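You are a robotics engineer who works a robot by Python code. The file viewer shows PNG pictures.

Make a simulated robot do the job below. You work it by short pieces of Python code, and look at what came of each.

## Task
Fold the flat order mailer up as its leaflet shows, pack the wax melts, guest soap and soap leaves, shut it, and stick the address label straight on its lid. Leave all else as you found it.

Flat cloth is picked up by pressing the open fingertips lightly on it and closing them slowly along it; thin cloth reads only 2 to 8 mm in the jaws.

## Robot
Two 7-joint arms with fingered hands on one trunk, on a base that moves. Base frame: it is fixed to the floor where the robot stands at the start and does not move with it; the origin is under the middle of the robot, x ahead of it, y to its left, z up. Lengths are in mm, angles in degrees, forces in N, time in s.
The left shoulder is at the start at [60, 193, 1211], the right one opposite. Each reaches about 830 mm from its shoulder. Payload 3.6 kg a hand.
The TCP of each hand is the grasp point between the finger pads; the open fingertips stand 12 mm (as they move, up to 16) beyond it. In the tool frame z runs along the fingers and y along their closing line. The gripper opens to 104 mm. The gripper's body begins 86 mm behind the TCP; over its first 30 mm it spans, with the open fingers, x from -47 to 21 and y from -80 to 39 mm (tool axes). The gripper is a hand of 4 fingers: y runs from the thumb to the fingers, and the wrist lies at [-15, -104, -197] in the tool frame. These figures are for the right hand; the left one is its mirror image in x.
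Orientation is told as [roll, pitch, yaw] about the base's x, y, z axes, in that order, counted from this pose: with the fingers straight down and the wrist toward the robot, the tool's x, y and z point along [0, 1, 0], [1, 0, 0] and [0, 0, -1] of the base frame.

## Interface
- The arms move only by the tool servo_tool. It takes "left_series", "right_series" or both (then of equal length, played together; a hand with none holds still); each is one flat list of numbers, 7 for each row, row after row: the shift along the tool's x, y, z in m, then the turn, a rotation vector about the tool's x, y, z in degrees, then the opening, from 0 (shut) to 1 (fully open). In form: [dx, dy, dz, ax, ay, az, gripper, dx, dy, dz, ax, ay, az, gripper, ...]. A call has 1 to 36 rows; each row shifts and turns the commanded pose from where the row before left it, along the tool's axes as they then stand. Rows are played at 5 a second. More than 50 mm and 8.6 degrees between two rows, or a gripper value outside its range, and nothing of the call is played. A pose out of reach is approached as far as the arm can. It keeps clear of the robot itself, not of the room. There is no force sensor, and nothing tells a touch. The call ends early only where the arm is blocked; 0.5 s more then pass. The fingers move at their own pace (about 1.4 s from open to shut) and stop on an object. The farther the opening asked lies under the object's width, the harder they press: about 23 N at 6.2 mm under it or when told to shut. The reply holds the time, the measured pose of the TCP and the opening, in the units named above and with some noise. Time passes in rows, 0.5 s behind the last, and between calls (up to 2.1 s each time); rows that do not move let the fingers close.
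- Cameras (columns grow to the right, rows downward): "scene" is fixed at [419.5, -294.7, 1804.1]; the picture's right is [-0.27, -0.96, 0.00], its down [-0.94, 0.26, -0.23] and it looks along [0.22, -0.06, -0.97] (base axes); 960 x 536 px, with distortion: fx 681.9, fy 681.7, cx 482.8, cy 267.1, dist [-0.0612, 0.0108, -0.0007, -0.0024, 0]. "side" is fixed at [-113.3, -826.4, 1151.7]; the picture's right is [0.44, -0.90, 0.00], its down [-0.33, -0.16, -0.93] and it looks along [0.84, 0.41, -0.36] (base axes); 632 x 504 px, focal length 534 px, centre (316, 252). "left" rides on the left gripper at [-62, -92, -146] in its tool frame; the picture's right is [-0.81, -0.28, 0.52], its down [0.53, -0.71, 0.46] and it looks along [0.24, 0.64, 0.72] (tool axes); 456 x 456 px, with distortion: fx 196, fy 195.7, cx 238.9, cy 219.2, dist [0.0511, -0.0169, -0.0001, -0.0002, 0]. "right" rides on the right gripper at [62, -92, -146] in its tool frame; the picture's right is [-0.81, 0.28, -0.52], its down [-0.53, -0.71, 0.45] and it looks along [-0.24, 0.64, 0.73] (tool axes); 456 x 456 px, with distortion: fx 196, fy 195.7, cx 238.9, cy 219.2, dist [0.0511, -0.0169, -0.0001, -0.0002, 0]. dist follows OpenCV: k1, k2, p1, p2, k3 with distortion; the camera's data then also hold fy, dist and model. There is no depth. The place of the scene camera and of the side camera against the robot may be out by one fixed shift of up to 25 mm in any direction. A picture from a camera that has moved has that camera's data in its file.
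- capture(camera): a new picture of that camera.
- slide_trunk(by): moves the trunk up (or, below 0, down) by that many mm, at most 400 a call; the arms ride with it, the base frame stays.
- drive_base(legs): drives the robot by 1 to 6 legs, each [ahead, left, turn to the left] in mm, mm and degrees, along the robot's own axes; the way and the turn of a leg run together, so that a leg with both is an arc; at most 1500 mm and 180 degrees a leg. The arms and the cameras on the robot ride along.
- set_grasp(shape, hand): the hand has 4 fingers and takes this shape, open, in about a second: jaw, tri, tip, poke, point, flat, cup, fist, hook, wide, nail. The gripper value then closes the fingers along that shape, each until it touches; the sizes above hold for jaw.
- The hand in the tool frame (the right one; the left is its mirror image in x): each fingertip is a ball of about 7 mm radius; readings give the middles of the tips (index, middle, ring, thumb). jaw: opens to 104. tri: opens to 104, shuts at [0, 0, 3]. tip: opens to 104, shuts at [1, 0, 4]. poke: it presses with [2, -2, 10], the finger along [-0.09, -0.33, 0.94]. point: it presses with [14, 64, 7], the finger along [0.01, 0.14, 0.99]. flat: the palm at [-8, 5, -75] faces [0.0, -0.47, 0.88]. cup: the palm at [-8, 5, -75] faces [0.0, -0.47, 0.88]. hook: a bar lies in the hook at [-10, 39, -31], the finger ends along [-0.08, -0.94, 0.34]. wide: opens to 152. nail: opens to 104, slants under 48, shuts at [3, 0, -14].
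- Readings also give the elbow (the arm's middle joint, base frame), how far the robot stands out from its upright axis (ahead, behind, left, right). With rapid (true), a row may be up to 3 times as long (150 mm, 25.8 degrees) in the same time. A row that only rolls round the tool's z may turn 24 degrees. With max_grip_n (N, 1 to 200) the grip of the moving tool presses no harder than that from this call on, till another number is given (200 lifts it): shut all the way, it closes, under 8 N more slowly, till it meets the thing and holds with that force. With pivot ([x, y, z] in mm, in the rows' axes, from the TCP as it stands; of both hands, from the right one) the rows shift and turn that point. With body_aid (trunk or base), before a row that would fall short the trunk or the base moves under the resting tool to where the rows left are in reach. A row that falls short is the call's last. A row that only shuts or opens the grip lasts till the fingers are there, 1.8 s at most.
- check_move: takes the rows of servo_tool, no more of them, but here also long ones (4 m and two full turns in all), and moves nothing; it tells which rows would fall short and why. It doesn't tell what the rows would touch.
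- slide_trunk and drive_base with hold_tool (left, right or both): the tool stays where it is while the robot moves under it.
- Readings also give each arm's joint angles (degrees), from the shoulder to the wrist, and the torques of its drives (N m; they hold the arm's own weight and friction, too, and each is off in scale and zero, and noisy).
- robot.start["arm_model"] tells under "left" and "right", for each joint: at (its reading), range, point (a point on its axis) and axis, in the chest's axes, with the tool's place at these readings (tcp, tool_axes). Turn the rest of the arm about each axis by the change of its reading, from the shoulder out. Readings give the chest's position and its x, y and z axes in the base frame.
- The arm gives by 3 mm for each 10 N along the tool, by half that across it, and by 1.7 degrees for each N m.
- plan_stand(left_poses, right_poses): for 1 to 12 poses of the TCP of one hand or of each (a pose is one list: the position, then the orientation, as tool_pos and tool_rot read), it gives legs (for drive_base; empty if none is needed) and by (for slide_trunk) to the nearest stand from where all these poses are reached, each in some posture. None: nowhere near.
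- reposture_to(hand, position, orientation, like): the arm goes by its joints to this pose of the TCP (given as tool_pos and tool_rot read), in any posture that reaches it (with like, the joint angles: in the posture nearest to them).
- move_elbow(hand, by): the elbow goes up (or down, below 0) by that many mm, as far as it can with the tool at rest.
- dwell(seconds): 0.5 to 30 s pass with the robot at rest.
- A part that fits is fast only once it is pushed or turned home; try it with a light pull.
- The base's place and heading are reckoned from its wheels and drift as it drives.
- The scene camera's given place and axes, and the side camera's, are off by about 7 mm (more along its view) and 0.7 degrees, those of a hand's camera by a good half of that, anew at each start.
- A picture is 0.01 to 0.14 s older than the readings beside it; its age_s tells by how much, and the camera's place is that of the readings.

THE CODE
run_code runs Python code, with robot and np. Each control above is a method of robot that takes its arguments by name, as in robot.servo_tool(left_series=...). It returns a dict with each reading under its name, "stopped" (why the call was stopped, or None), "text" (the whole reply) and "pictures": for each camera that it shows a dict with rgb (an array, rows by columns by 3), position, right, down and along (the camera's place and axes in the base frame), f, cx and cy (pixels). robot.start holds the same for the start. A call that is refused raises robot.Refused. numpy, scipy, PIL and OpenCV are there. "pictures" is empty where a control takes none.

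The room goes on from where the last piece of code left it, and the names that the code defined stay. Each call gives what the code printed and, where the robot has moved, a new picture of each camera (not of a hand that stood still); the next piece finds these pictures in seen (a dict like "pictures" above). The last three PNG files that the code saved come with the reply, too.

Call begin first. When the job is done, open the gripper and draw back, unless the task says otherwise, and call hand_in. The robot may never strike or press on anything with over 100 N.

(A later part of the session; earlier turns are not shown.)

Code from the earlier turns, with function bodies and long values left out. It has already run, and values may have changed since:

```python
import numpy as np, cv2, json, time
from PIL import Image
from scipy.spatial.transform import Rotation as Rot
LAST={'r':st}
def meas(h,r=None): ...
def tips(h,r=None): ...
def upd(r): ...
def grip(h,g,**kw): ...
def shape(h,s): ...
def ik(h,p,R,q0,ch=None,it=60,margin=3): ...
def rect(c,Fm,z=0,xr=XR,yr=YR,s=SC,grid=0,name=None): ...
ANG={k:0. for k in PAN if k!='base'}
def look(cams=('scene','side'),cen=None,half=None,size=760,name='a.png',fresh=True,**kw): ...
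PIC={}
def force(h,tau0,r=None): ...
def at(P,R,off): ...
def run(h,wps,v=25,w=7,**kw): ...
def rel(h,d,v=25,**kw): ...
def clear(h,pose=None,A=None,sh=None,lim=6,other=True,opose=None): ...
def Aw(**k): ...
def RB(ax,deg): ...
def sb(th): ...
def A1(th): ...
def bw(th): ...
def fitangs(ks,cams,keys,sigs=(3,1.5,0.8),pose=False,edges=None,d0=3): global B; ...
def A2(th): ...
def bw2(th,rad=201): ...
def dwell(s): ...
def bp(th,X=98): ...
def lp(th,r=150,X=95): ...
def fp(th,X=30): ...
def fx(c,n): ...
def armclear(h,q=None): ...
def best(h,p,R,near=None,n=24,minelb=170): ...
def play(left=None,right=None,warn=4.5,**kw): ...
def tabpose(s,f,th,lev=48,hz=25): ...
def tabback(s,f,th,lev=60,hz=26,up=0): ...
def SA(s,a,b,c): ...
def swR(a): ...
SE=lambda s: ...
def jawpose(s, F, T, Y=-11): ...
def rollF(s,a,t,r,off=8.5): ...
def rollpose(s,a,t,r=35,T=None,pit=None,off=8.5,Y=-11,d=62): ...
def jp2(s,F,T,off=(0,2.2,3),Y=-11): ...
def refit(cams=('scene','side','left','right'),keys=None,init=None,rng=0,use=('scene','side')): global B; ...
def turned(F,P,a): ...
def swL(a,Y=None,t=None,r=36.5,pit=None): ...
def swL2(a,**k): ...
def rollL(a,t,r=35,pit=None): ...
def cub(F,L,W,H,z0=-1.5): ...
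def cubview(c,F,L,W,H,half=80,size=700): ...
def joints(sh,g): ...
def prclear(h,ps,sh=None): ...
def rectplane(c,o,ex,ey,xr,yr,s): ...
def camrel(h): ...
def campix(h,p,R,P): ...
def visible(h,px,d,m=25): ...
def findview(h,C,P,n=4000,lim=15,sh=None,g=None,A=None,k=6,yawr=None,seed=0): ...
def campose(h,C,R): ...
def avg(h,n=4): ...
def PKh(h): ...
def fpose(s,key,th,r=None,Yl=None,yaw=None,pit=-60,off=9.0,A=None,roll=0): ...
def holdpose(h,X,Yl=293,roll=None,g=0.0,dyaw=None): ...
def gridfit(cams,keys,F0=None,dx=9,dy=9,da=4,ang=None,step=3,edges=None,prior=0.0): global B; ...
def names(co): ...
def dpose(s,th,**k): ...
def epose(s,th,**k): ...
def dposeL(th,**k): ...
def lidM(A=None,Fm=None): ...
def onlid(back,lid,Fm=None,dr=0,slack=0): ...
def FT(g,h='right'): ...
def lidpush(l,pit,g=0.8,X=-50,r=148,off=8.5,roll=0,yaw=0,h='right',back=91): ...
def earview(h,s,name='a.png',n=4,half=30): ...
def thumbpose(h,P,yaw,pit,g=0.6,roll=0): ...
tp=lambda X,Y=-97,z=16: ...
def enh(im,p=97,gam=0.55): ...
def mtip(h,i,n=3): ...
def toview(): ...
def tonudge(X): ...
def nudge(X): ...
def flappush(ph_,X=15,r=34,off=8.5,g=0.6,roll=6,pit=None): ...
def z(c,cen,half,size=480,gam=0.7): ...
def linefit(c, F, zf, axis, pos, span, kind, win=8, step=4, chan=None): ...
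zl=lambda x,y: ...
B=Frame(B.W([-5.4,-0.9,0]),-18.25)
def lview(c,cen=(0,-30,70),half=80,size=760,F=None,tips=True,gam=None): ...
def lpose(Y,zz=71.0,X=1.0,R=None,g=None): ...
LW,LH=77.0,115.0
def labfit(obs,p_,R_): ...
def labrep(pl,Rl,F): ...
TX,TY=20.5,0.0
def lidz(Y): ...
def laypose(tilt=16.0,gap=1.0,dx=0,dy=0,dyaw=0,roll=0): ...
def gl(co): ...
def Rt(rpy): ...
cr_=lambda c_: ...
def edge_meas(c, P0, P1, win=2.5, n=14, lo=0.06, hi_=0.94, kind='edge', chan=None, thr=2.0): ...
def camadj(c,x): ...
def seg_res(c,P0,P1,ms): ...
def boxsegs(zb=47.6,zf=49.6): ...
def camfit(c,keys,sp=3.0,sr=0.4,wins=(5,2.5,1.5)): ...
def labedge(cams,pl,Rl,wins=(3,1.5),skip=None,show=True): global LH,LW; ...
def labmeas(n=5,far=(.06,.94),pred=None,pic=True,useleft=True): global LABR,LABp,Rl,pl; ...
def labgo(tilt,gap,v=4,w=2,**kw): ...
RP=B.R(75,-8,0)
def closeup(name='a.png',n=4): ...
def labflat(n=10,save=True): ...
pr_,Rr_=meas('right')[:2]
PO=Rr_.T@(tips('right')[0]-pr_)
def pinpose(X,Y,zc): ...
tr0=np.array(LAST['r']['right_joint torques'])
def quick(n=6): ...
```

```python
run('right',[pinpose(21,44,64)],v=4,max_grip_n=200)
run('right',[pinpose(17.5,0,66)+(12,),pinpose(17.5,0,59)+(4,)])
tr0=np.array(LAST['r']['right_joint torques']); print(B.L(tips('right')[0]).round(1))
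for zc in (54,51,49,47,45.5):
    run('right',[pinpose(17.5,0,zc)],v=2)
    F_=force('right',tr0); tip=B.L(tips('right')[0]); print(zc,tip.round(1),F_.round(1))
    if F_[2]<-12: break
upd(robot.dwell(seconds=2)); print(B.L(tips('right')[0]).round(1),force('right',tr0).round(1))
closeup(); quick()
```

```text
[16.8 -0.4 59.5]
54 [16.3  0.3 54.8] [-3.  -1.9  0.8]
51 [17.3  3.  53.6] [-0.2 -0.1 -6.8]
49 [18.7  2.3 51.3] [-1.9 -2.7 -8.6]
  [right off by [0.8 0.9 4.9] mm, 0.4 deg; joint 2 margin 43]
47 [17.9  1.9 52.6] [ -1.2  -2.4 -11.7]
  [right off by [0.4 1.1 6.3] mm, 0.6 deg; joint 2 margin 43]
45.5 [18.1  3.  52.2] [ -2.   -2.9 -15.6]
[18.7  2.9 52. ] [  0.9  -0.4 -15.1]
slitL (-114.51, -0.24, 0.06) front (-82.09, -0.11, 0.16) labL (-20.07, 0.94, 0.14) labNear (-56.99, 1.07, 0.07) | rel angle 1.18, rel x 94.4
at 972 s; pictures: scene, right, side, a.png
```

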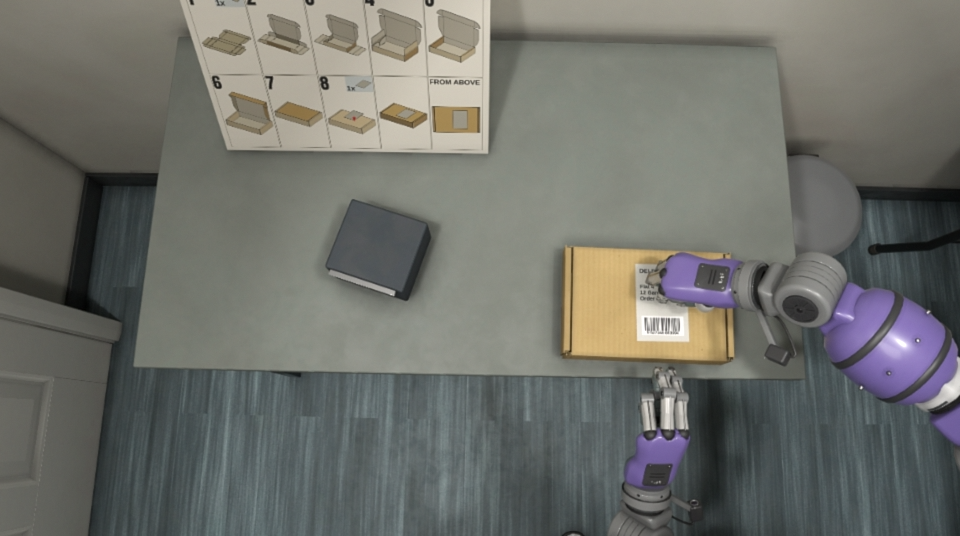

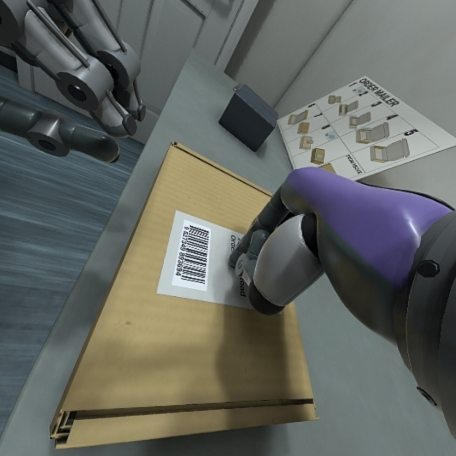

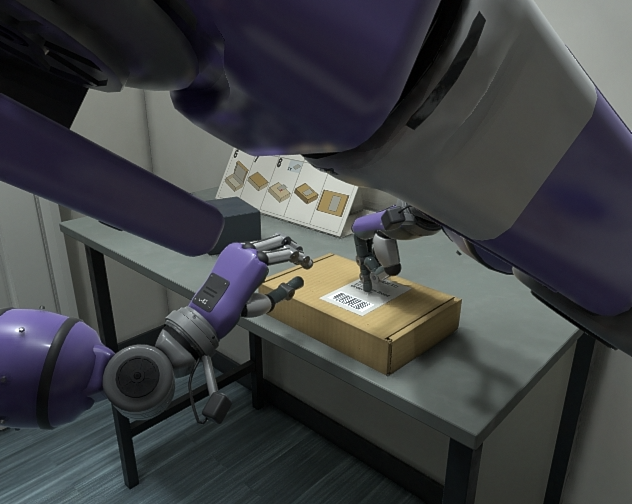

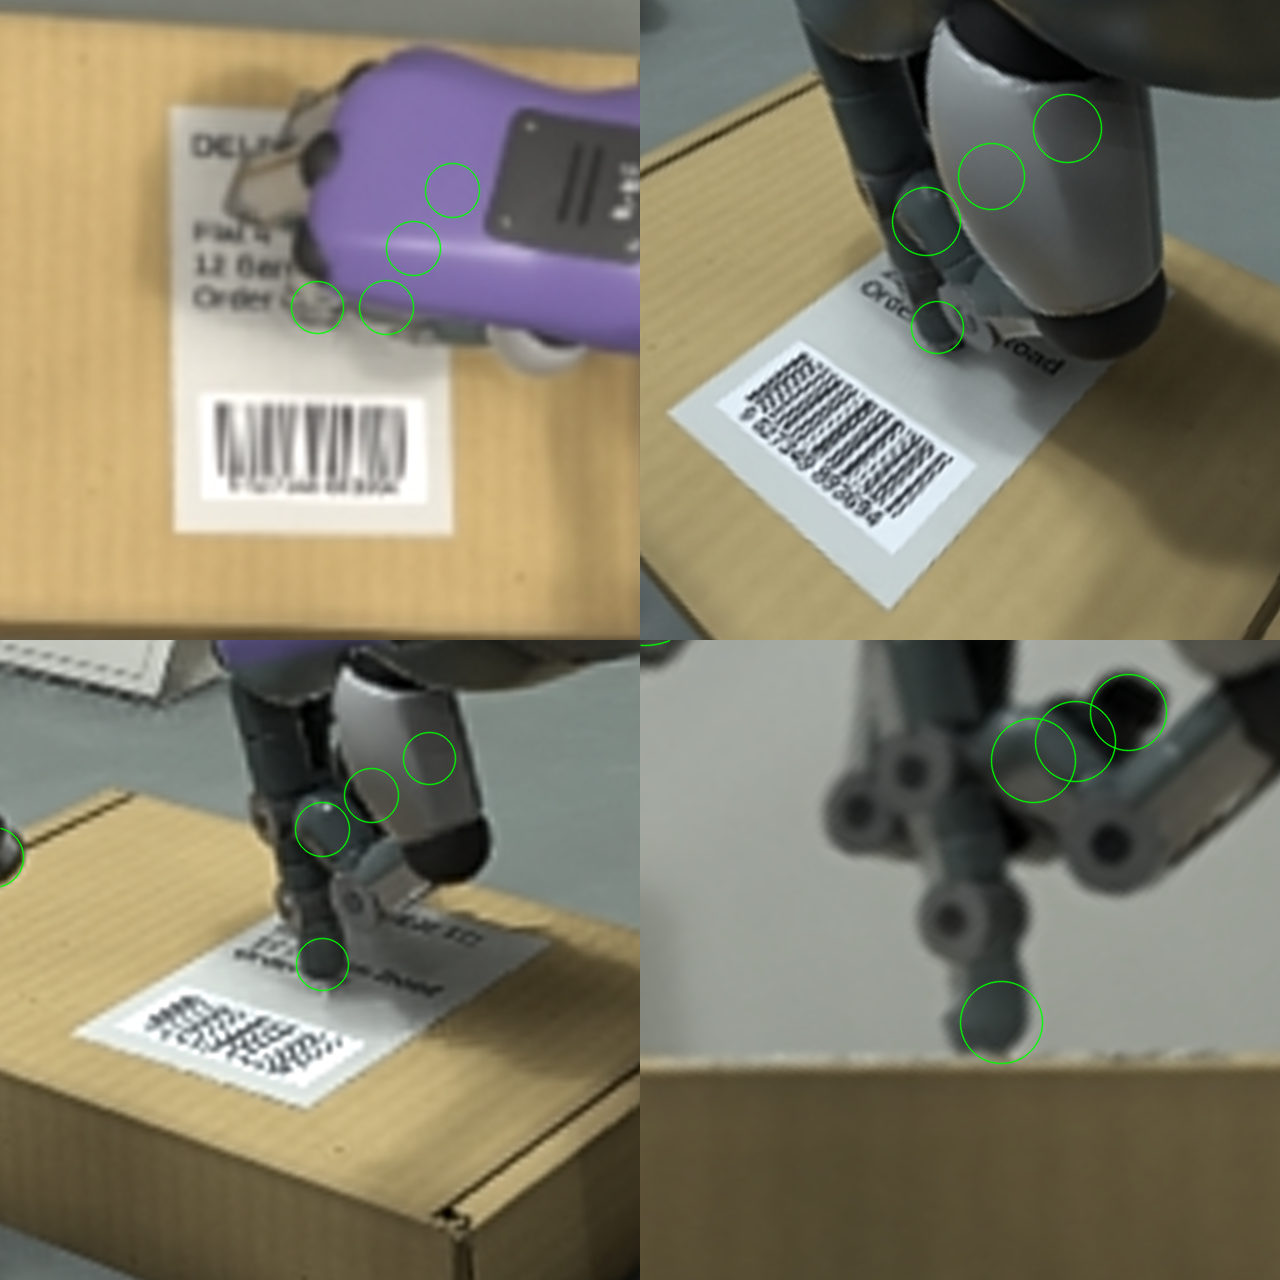

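```python
run('right',[pinpose(17.5,0,64)],v=5)
rel('left',[-120,-20,40],v=25)
pts=[(-10,-47),(18.5,-47),(47,-47),(47,-16),(18.5,-22),(-10,-16),(-11,16),(17.5,22),(46,16),(45.5,47),(17,47),(-11.5,47)]
for X,Y in pts:
    run('right',[pinpose(X,Y-1,64)+(15,),pinpose(X,Y-1,58)+(6,)])
    t_=np.array(LAST['r']['right_joint torques'])
    run('right',[pinpose(X,Y-1,48)+(3.5,)]); upd(robot.dwell(seconds=0.8))
    print((X,Y),B.L(tips('right')[0]).round(1),force('right',t_).round(1))
    run('right',[pinpose(X,Y-1,63)+(6,)])
run('right',[pinpose(20,70,100)+(15,),pinpose(70,110,130)+(20,)])
o2=labflat()
```

```text
(-10, -47) [ -9.4 -48.3  52.1] [-1.1 -2.5 -7.8]
(18.5, -47) [ 19.  -46.9  52.5] [-1.7 -1.  -8.9]
(47, -47) [ 49.6 -48.7  51.2] [ 0.1 -1.7 -8.4]
  [right off by [ 1.3 -0.3  4.8] mm, 0.2 deg; joint 2 margin 50]
(47, -16) [ 49.4 -18.7  54.3] [-1.5 -0.5 -7.3]
  [right off by [ 1.1 -0.3  5.3] mm, 0.2 deg; joint 2 margin 46]
(18.5, -22) [ 21.3 -23.9  54.2] [-1.7 -1.2 -6.2]
  [right off by [ 1.  -0.3  4.9] mm, 0.4 deg; joint 2 margin 41]
(-10, -16) [ -9.8 -16.8  53.6] [-2.5 -3.1 -8.3]
  [right off by [ 1.6 -0.   5.4] mm, 0.3 deg; joint 2 margin 37]
(-11, 16) [-10.6  15.8  53.9] [-1.7 -1.3 -7.1]
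  [right off by [ 1.4 -0.3  4.3] mm, 0.2 deg; joint 2 margin 41]
(17.5, 22) [20.4 21.7 52.8] [-0.6  0.2 -7.9]
  [right off by [ 1.  -0.6  4.4] mm, 0.1 deg; joint 2 margin 45]
(46, 16) [47.7 15.7 52.9] [-3.3 -1.9 -5.6]
  [right off by [ 1.2 -0.3  4.7] mm, 0.1 deg; joint 2 margin 41]
(45.5, 47) [46.3 47.1 53.2] [-0.6 -0.8 -6.9]
  [right off by [ 2.2 -0.2  4.8] mm, 0.3 deg; joint 2 margin 37]
(17, 47) [18.5 47.3 52.9] [-3.9 -1.3 -5.8]
  [right off by [ 1.8 -0.1  4.9] mm, 0.2 deg; joint 2 margin 32]
(-11.5, 47) [-10.7  47.   52.9] [ 1.9  1.9 -9. ]
slitL (-114.45, -0.22, 0.08)
slitR (112.77, -0.12, 0.07)
back (78.77, -0.21, 0.13)
front (-81.72, -0.12, 0.15)
labL (-19.78, 1.05, 0.13)
labR (56.49, 0.84, 0.08)
labFar (57.44, 0.94, 0.09)
labNear (-56.69, 1.26, 0.06)
at 1023 s; pictures: scene, right, left, side, a.png
```

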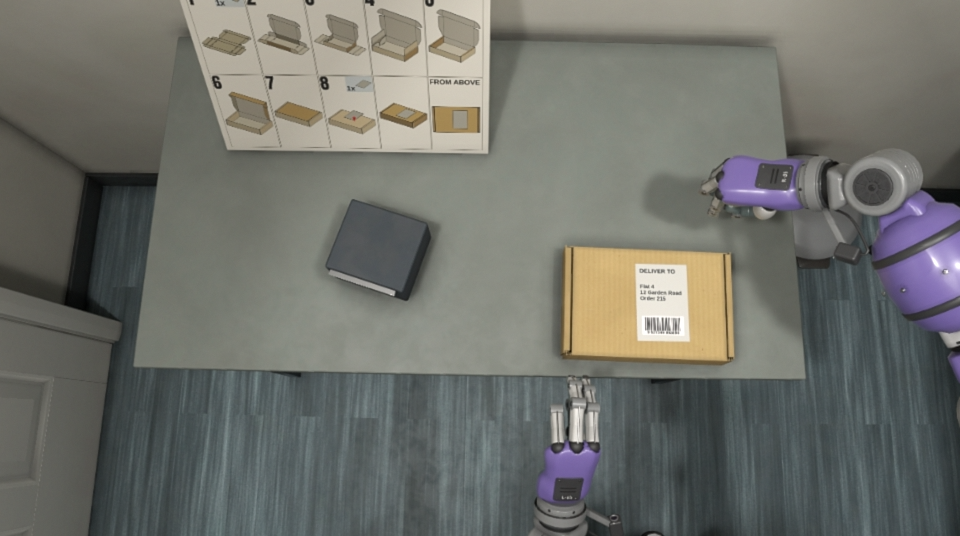

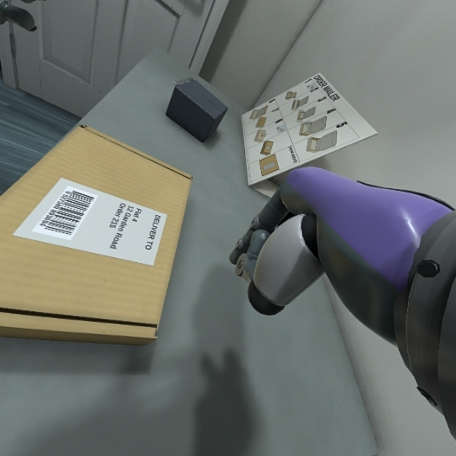

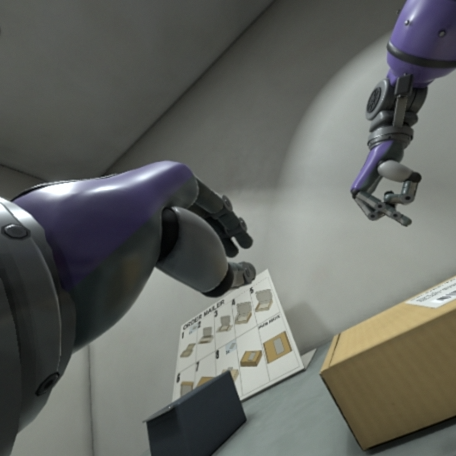

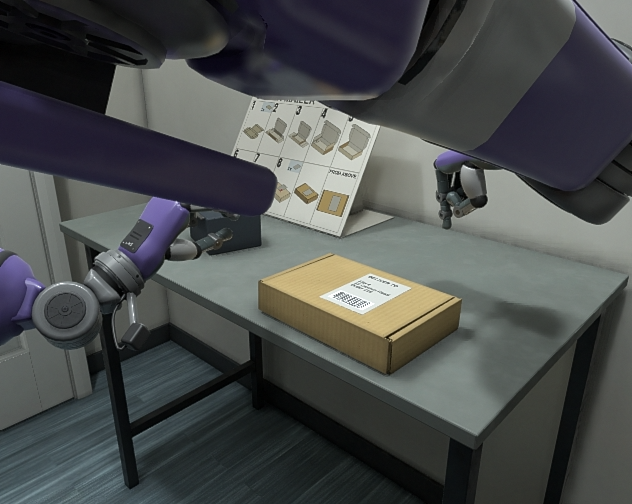

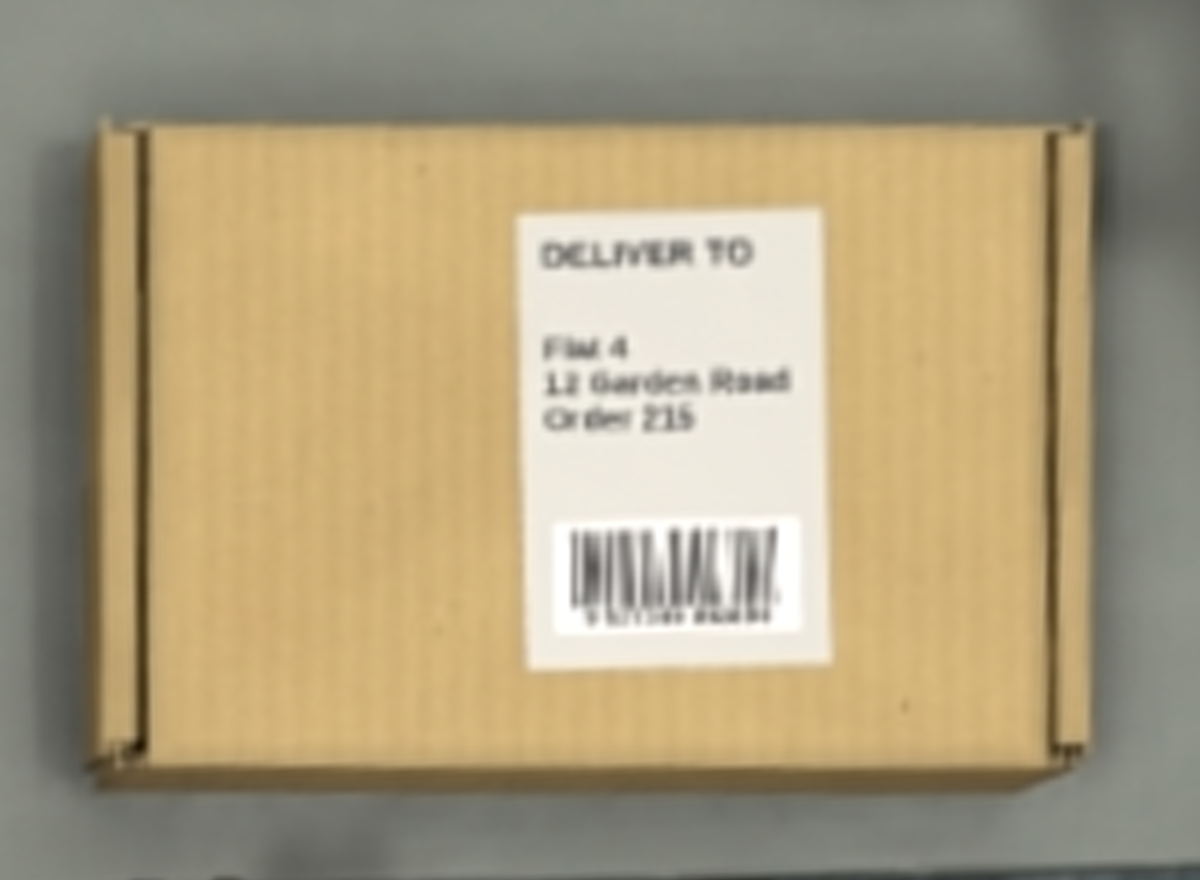

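```python
cs=avg('scene',8); cl=avg('left',6); cd=avg('side',8)
Rr=B.R(80,-10,0); pr=campose('right',[190,-83,150],Rr); print(B.L(pr),ik('right',pr,Rr,LAST['r']['right_joint angles']),clear('right',(pr,Rr,1.0),sh='poke',lim=20))
im=np.hstack([z(cs,[-120,-80,30],45),z(cs,[120,-80,30],45),z(cd,[120,-80,24],45)])
im2=np.hstack([z(cl,[-120,-80,24],45),z(cd,[-120,-80,24],45),z(cd,[120,75,24],45)])
Image.fromarray(np.vstack([im,im2])).save('a.png'); print(B.L(cl['position']))
```

```text
[88.6 -1.6 19.2] (array([ 71.9,  26.3, -63.4,  74.7,  88.2, -49.5, -51.7]), np.float64(0.03752778311670657)) {('base', 'index.2'): 14.6, ('base', 'index.tip'): 9.0, ('lid', 'index.0'): 2.5, ('lid', 'index.1'): -6.1, ('lid', 'index.2'): 12.5, ('lid', 'middle.0'): 2.2, ('lid', 'middle.1'): -2.3, ('lid', 'middle.2'): 1.2, ('lid', 'middle.tip'): 8.1, ('lid', 'ring.0'): 5.0, ('lid', 'ring.1'): 4.0, ('lid', 'ring.2'): 8.2, ('lid', 'ring.tip'): 16.6, ('lid', 'thumb.0'): 16.2, ('lid', 'thumb.1'): -4.9, ('lid', 'thumb.2'): -8.0, ('lid', 'thumb.tip'): 1.8, ('tfR', 'thumb.0'): 18.5, ('tfR', 'thumb.1'): 5.9, ('tfR', 'thumb.2'): 11.3, ('tbR', 'ring.1'): 19.1, ('tbR', 'thumb.1'): 18.0, ('outR', 'middle.tip'): 19.6, ('outR', 'ring.1'): 18.4, ('outR', 'ring.2'): 18.6, ('outR', 'thumb.0'): 9.4, ('outR', 'thumb.1'): 0.7, ('outR', 'thumb.2'): 11.0, ('outR', 'thumb.tip'): 19.3, ('strR', 'middle.1'): 16.4, ('strR', 'middle.2'): 13.5, ('strR', 'middle.tip'): 13.6, ('strR', 'ring.1'): 11.8, ('strR', 'ring.2'): 12.8, ('strR', 'ring.tip'): 17.9, ('strR', 'thumb.0'): 9.0, ('strR', 'thumb.1'): -5.5, ('strR', 'thumb.2'): 3.9, ('strR', 'thumb.tip'): 12.5, ('inR', 'index.tip'): 19.8, ('inR', 'middle.1'): 15.4, ('inR', 'middle.2'): 13.4, ('inR', 'middle.tip'): 14.0, ('inR', 'ring.1'): 11.7, ('inR', 'ring.2'): 13.2, ('inR',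 'ring.tip'): 19.1, ('inR', 'thumb.0'): 14.8, ('inR', 'thumb.1'): -4.1, ('inR', 'thumb.2'): 2.6, ('inR', 'thumb.tip'): 12.0, ('dustR', 'index.2'): 18.1, ('dustR', 'index.tip'): 16.4, ('dustR', 'middle.1'): 13.3, ('dustR', 'middle.2'): 11.5, ('dustR', 'middle.tip'): 12.3, ('dustR', 'ring.1'): 9.9, ('dustR', 'ring.2'): 11.7, ('dustR', 'ring.tip'): 18.2, ('dustR', 'thumb.0'): 15.9, ('dustR', 'thumb.1'): -4.6, ('dustR', 'thumb.2'): 0.4, ('dustR', 'thumb.tip'): 10.0, ('earR', 'thumb.1'): 18.9, ('table', 'index.2'): 16.1, ('table', 'index.tip'): 10.5}
[ -58.6 -290.5   87.2]
at 1023 s; pictures: a.png
```

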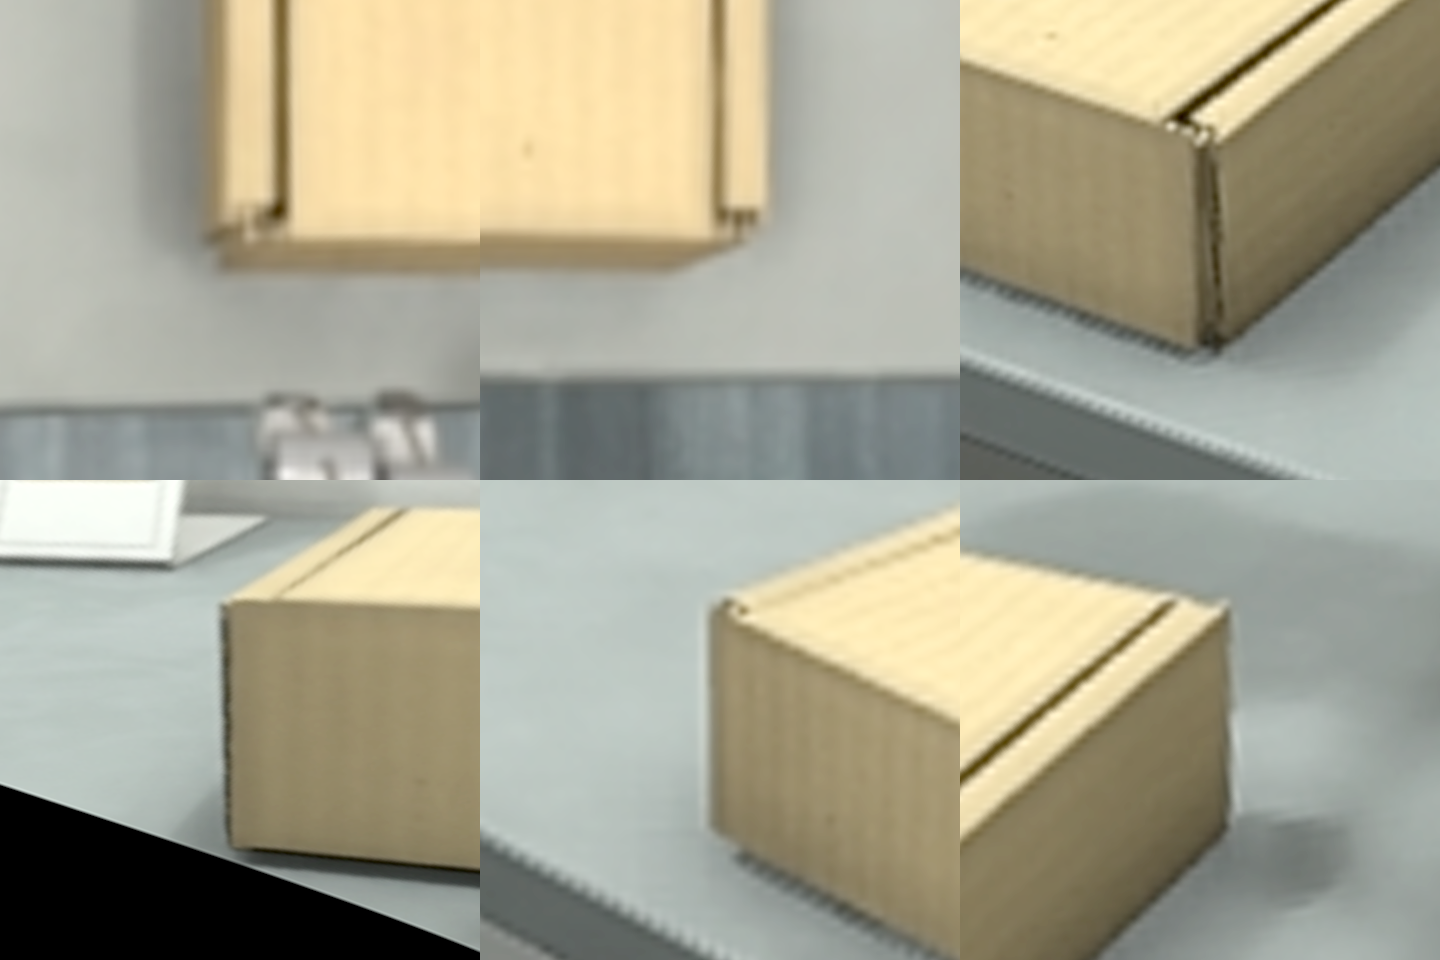

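```python
top=linefit(cs,B,49.6,'x',-81.8,(-60,90),'up',win=3)
bot=linefit(cs,B,2.5,'x',-82.5,(-60,90),'down',win=3)
print(top,bot,'angle from upright %.1f'%np.degrees(np.arctan2(top[0]-bot[0],47)))
Rr=B.R(80,-10,0); pr=campose('right',[285,-84,200],Rr); print(B.L(pr),ik('right',pr,Rr,LAST['r']['right_joint angles']),clear('right',(pr,Rr,1.0),sh='poke',lim=25))
run('right',[(B.W([170,40,140]),Rr),(pr,Rr)],v=25)
cr=avg('right',8); print(B.L(cr['position']))
a=rectplane(cr,B.W([121,0,0]),B.M[:,1],B.M[:,2],(-110,-50),(-8,58),12).astype(float)
a=np.clip(255*(a/np.percentile(a,99))**0.6,0,255).astype(np.uint8)
Image.fromarray(np.hstack([a,cv2.resize(z(cr,[121,-80,24],50),(792,792))])).save('a.png')
```

```text
(-81.79, -0.04, 0.14) (-84.03, -0.15, 0.2) angle from upright 2.7
[183.6  -2.6  69.2] (array([ 72. ,  40.2, -57.7,  83.6,  96. , -56.6, -55.2]), np.float64(0.2148644328754224)) {}
[287.3 -84.4 201.9]
at 1025 s; pictures: scene, right, side, a.png
```

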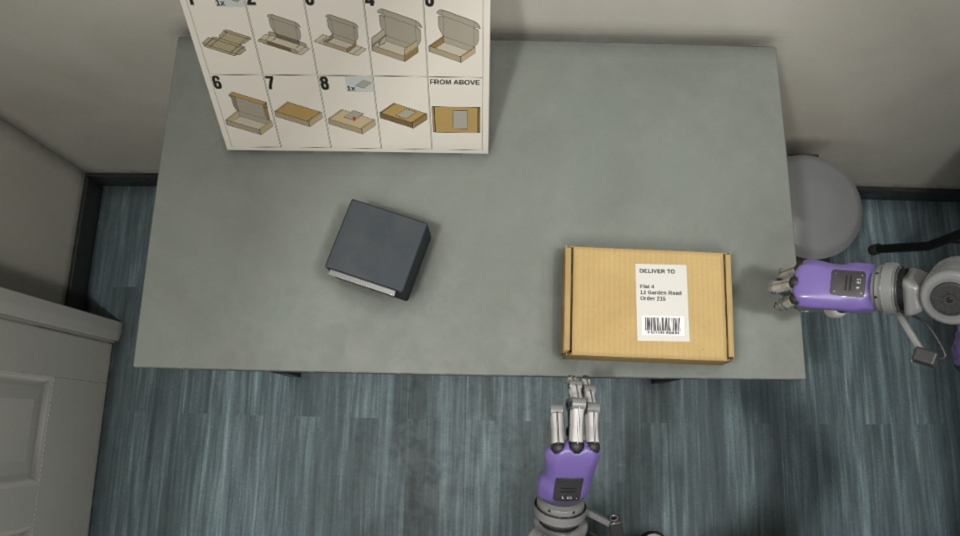

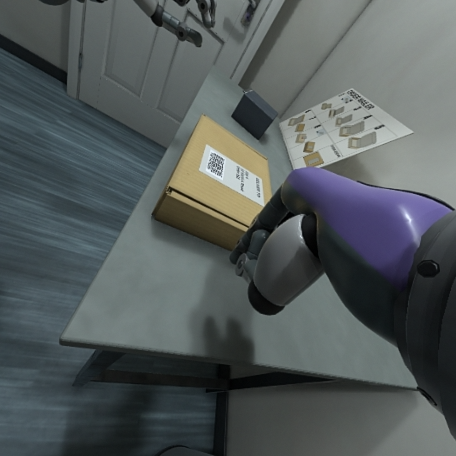

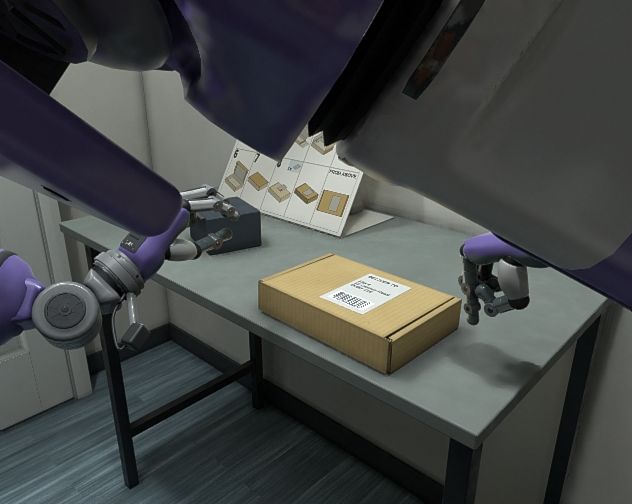

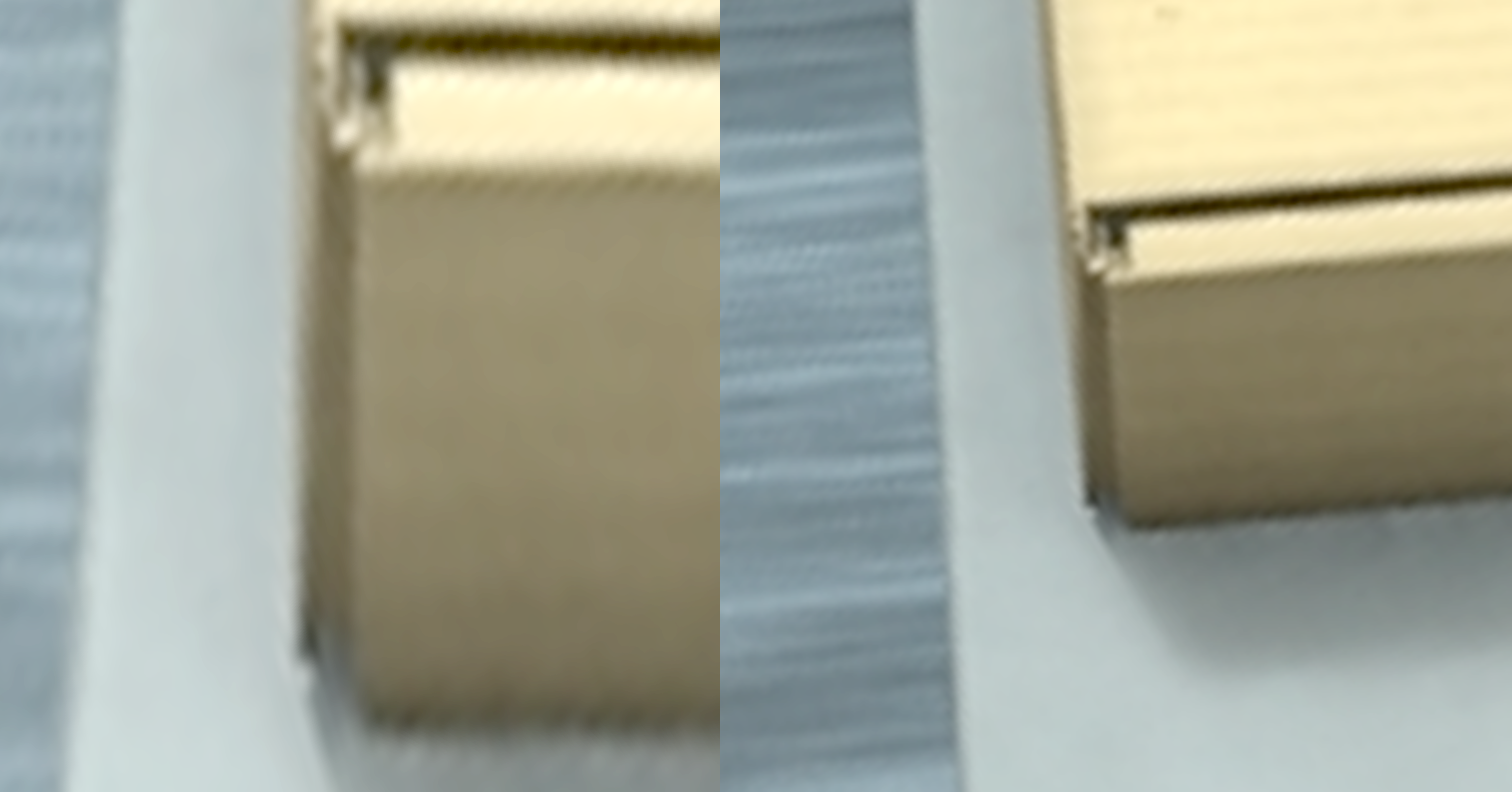

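```python
ANG.update(flap=88,lid=88.7)
def lflap(Y,X=0,zz=15,g=0.6,pit=-66):
    R=B.R(0,pit,-6); return (at([X,Y,zz],R,FT(g,'left')),R,g)
q=LAST['r']['left_joint angles']
for Y,zz in ((-150,90),(-130,20),(-100,15),(-90,15),(-80,15)):
    ps=lflap(Y,zz=zz); q,e=ik('left',ps[0],ps[1],q); print(Y,q.round(),round(e,1),clear('left',ps,sh='jaw',other=False,lim=10),armclear('left',q))
q=LAST['r']['right_joint angles']
for tl in (12,20):
    RS=RB([1,0,0],-tl)@B.R(80,-15,0) if False else Rot.from_rotvec(B.M[:,0]*np.radians(-tl)).as_matrix()@B.R(80,-15,0)
    for Y,zz in ((110,90),(88,16)):
        p=at([0,Y,zz],RS,PO); q,e=ik('right',p,RS,q); print(tl,Y,q.round(),round(e,1),clear('right',(p,RS,1.0),sh='poke',other=False,lim=10),armclear('right',q))
```

```text
-150 [  1.  30. -43. 108.  60.  52. -50.] 0.0 {} {'printer': 416.0, 'leaflet': 611.0, 'table': 234.0, 'wall': 801.0}
-130 [  9.  25. -46.  88.  55.  59. -39.] 0.0 {} {'printer': 398.0, 'leaflet': 592.0, 'table': 211.0, 'wall': 781.0}
-100 [ 14.  23. -46.  84.  56.  57. -38.] 0.1 {('flap', 'middle.tip'): 7.6, ('flap', 'ring.tip'): 9.7, ('table', 'index.tip'): 8.9, ('table', 'middle.tip'): 8.9, ('table', 'ring.tip'): 9.8} {'printer': 376.0, 'leaflet': 564.0, 'table': 182.0, 'wall': 751.0}
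-90 [ 15.  23. -46.  83.  56.  56. -37.] 0.2 {('front', 'index.2'): 8.2, ('front', 'index.tip'): 3.5, ('front', 'middle.1'): 9.5, ('front', 'middle.2'): 3.9, ('front', 'middle.tip'): 1.1, ('front', 'ring.2'): 5.9, ('front', 'ring.tip'): 3.2, ('flap', 'index.2'): 4.9, ('flap', 'index.tip'): 0.0, ('flap', 'middle.1'): 7.2, ('flap', 'middle.2'): 0.8, ('flap', 'middle.tip'): -2.4, ('flap', 'ring.1'): 8.9, ('flap', 'ring.2'): 2.8, ('flap', 'ring.tip'): -0.3, ('table', 'index.tip'): 8.9, ('table', 'middle.tip'): 8.9, ('table', 'ring.tip'): 9.8} {'printer': 369.0, 'leaflet': 555.0, 'table': 172.0, 'wall': 742.0}
-80 [ 16.  22. -46.  82.  56.  55. -37.] 0.2 {('base', 'index.tip'): 7.6, ('base', 'middle.tip'): 7.4, ('base', 'ring.tip'): 8.5, ('front', 'index.1'): 7.5, ('front', 'index.2'): -1.8, ('front', 'index.tip'): -6.5, ('front', 'middle.1'): -0.5, ('front', 'middle.2'): -6.1, ('front', 'middle.tip'): -7.5, ('front', 'ring.1'): 1.3, ('front', 'ring.2'): -4.1, ('front', 'ring.tip'): -6.8, ('lid', 'middle.1'): 7.4, ('lid', 'ring.1'): 9.5, ('flap', 'index.1'): 4.6, ('flap', 'index.2'): -5.1, ('flap', 'index.tip'): -6.6, ('flap', 'middle.1'): -2.8, ('flap', 'middle.2'): -7.3, ('flap', 'middle.tip'): -4.1, ('flap', 'ring.1'): -1.1, ('flap', 'ring.2'): -7.2, ('flap', 'ring.tip'): -6.2, ('table', 'index.tip'): 8.9, ('table', 'middle.tip'): 8.9, ('table', 'ring.tip'): 9.8} {'printer': 361.0, 'leaflet': 546.0, 'table': 162.0, 'wall': 732.0}
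12 110 [ 92.  -4. -57.  20. 102. -62. -68.] 27.5 {} {'printer': 462.0, 'leaflet': 372.0, 'table': 205.0, 'wall': 319.0}
12 88 [ 85.  -4. -57.  20. 102. -57. -74.] 31.3 {('back', 'index.1'): 4.0, ('back', 'index.2'): 2.6, ('back', 'index.tip'): 1.9, ('back', 'thumb.0'): 4.8, ('back', 'thumb.1'): -2.5, ('back', 'thumb.2'): -0.1, ('back', 'thumb.tip'): 8.4, ('lid', 'index.1'): 7.6, ('lid', 'thumb.0'): 4.0, ('lid', 'thumb.1'): -1.1, ('lid', 'thumb.2'): 1.2, ('lid', 'thumb.tip'): 8.6} {'printer': 440.0, 'leaflet': 381.0, 'table': 137.0, 'wall': 346.0}
20 110 [ 92.  -3. -57.  20. 102. -65. -63.] 43.2 {} {'printer': 465.0, 'leaflet': 375.0, 'table': 205.0, 'wall': 319.0}
20 88 [ 85.  -4. -57.  20. 102. -60. -68.] 47.0 {('back', 'index.1'): 6.5, ('back', 'index.2'): 3.5, ('back', 'index.tip'): 2.0, ('back', 'thumb.0'): 7.9, ('back', 'thumb.1'): 1.4, ('back', 'thumb.2'): 4.4, ('lid', 'thumb.0'): 7.7, ('lid', 'thumb.1'): 3.4, ('lid', 'thumb.2'): 5.8} {'printer': 443.0, 'leaflet': 383.0, 'table': 138.0, 'wall': 345.0}
at 1025 s; pictures: none, as the robot has not moved
```

```python
ps=pinpose(-2,66,42); print(ik('right',ps[0],ps[1],LAST['r']['right_joint angles']))
rel('left',[40,-35,0],v=20)
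shape('left','jaw'); grip('left',0.6,max_grip_n=200)
run('left',[lflap(-155,zz=90)+(20,),lflap(-135,zz=22)+(18,),lflap(-103,zz=15)+(8,)])
run('right',[(B.W([175,20,110]),None,None,20),pinpose(40,66,105)+(25,),pinpose(-2,66,75)+(15,),pinpose(-2,66,59)+(5,)])
tr0=np.array(LAST['r']['right_joint torques']); tl0=np.array(LAST['r']['left_joint torques'])
for zc in (50,46,43):
    run('right',[pinpose(-2,66,zc)],v=2.5); print(zc,B.L(tips('right')[0]).round(1),force('right',tr0).round(1))
print([B.L(t).round(1).tolist() for t in tips('left')])
look(('scene','left','right','side'),cen=[0,-20,30],half=150,size=640,only=['lid','flap'])
```

```text
(array([ 83.3,   4.7, -64.5,  46. ,  86.5, -49.7, -50.9]), np.float64(0.10278023617864518))
  [right off by [ 4.  -0.8  3.1] mm, 0.2 deg; joint 2 margin 29]
50 [ 1.3 65.5 53.4] [-2.3 -2.4 -1.5]
  [right off by [ 2.1 -0.6  6.1] mm, 0.2 deg; joint 2 margin 29]
46 [-0.6 65.7 52.4] [-3.5 -4.1 -6.8]
  [right off by [ 1.5 -0.3  8.7] mm, 0.4 deg; joint 2 margin 29]
43 [ 0.2 66.7 52. ] [ -0.9  -2.1 -14.9]
[[10.4, -104.6, 16.2], [-6.5, -103.6, 14.9], [-22.9, -105.3, 15.7], [5.1, -136.5, -54.4]]
at 1039 s; pictures: scene, right, left, side, a.png
```

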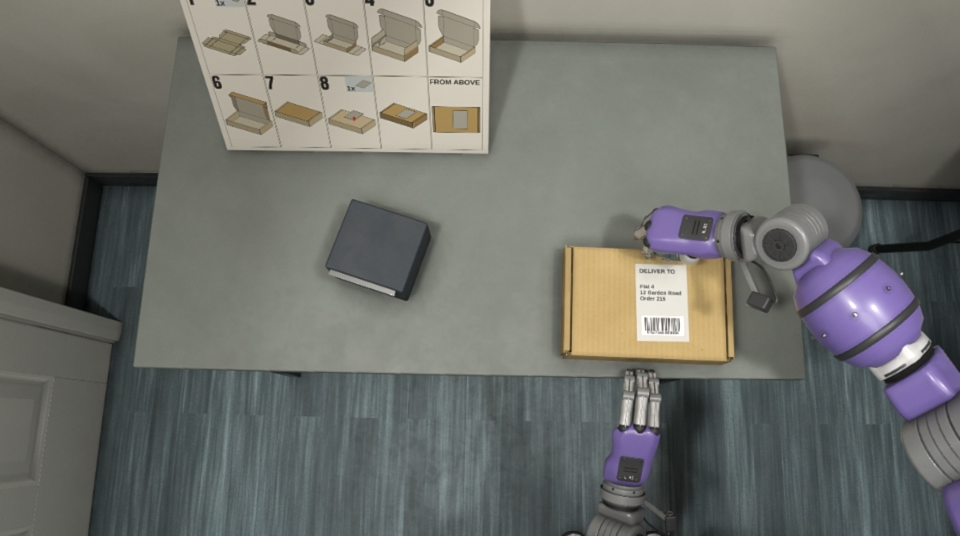

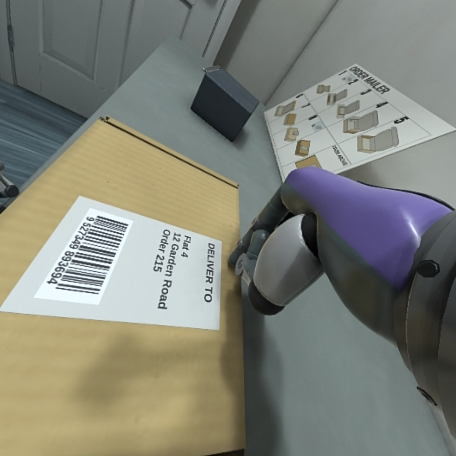

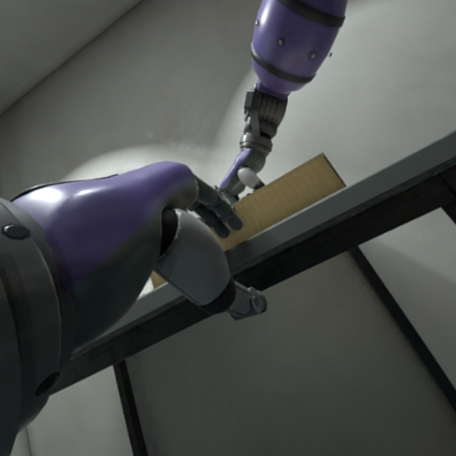

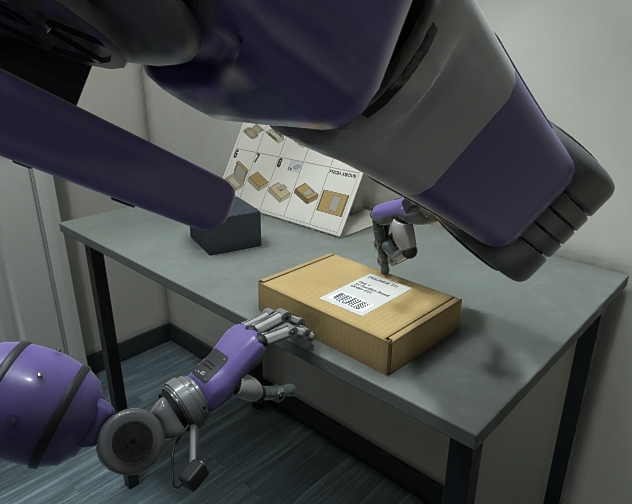

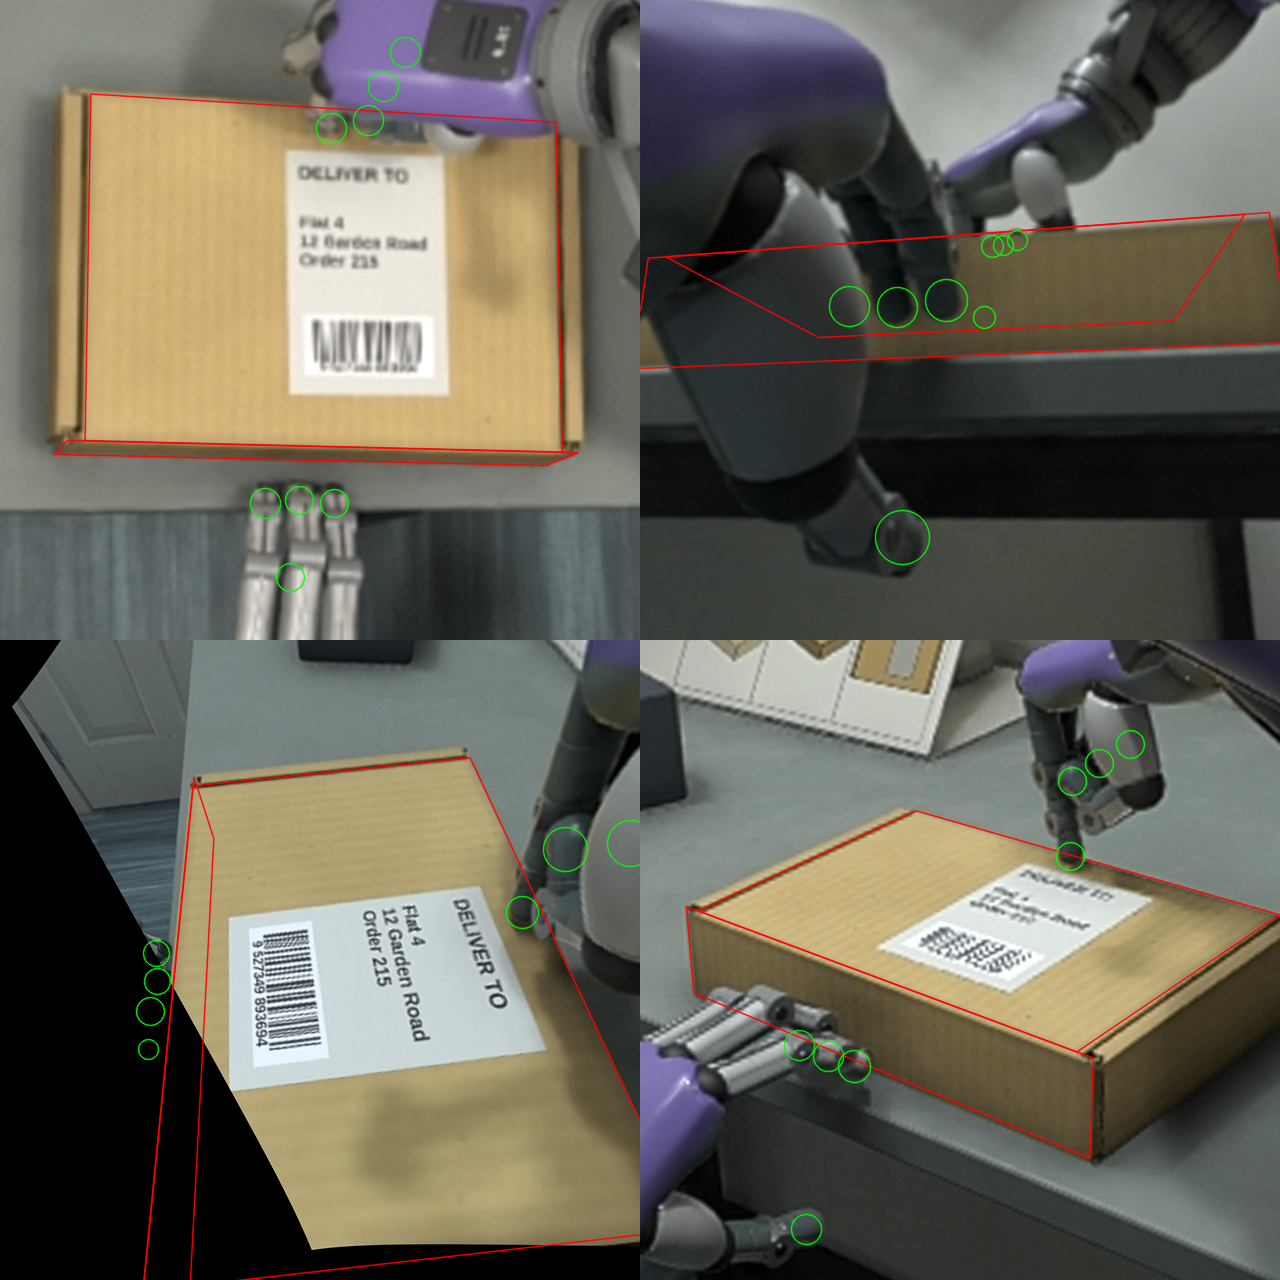

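```python
def flapang(n=6,y0=-81.8):
    c_=avg('scene',n)
    top=linefit(c_,B,49.6,'x',y0,(30,100),'up',win=4); bot=linefit(c_,B,2.5,'x',top[0]-1,(30,95),'down',win=3)
    topL=linefit(c_,B,49.6,'x',y0,(-105,-40),'up',win=4); botL=linefit(c_,B,2.5,'x',topL[0]-1,(-105,-40),'down',win=3)
    print('  front edge %.1f/%.1f, flap off upright %.1f/%.1f deg'%(topL[0],top[0],np.degrees(np.arctan2(topL[0]-botL[0],47)),np.degrees(np.arctan2(top[0]-bot[0],47))))
    return (top[0]+topL[0])/2
run('right',[pinpose(-2,66,41)],v=2)
y0=flapang()
for Y in (-93,-89,-86,-84,-82,-80):
    run('left',[lflap(Y,X=3,zz=14.5)],v=2)
    F_=force('left',tl0); print(Y,(B.M.T@F_).round(1),B.L(tips('left')[1]).round(1),'pin',B.L(tips('right')[0]).round(1),force('right',tr0).round(1))
    y=flapang(y0=y0)
    if y-y0>2.0 or (B.M.T@F_)[1]>20: break
upd(robot.dwell(seconds=1))
cd=avg('side',6); Image.fromarray(np.hstack([z(PIC['scene'],[120,-80,30],45),z(cd,[120,-80,24],45)])).save('a.png')
```

```text
[right off by [-0.1  0.1 10. ] mm, 0.5 deg; joint 2 margin 28]
  front edge -81.9/-82.2, flap off upright 1.7/1.8 deg
-93 [ 1.2  2.9 -0.9] [ -4.5 -94.2  15.3] pin [-1.7 66.9 53. ] [  1.7  -0.1 -19. ]
  front edge -81.8/-82.0, flap off upright 1.6/1.8 deg
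-89 [ 1.3  6.  -1.7] [ -3.8 -91.7  14.5] pin [-0.8 65.9 53.3] [  0.9   1.2 -17.7]
  front edge -81.4/-81.4, flap off upright 1.6/1.8 deg
  [left off by [ 2.8 -3.8  1.2] mm, 0.5 deg; joint 2 margin 45]
-86 [ 1.   8.2 -3.4] [ -3.  -90.1  14.1] pin [-0.4 68.1 52.4] [  0.9   3.  -18.9]
  front edge -80.6/-80.1, flap off upright -0.0/-0.2 deg
-84 [ 2.   9.8 -2.9] [ -4.6 -88.3  15.3] pin [-2.2 68.5 50.4] [  0.5   4.  -19.3]
  front edge -79.6/-78.8, flap off upright -0.9/-1.2 deg
at 1046 s; pictures: scene, left, side, a.png
```

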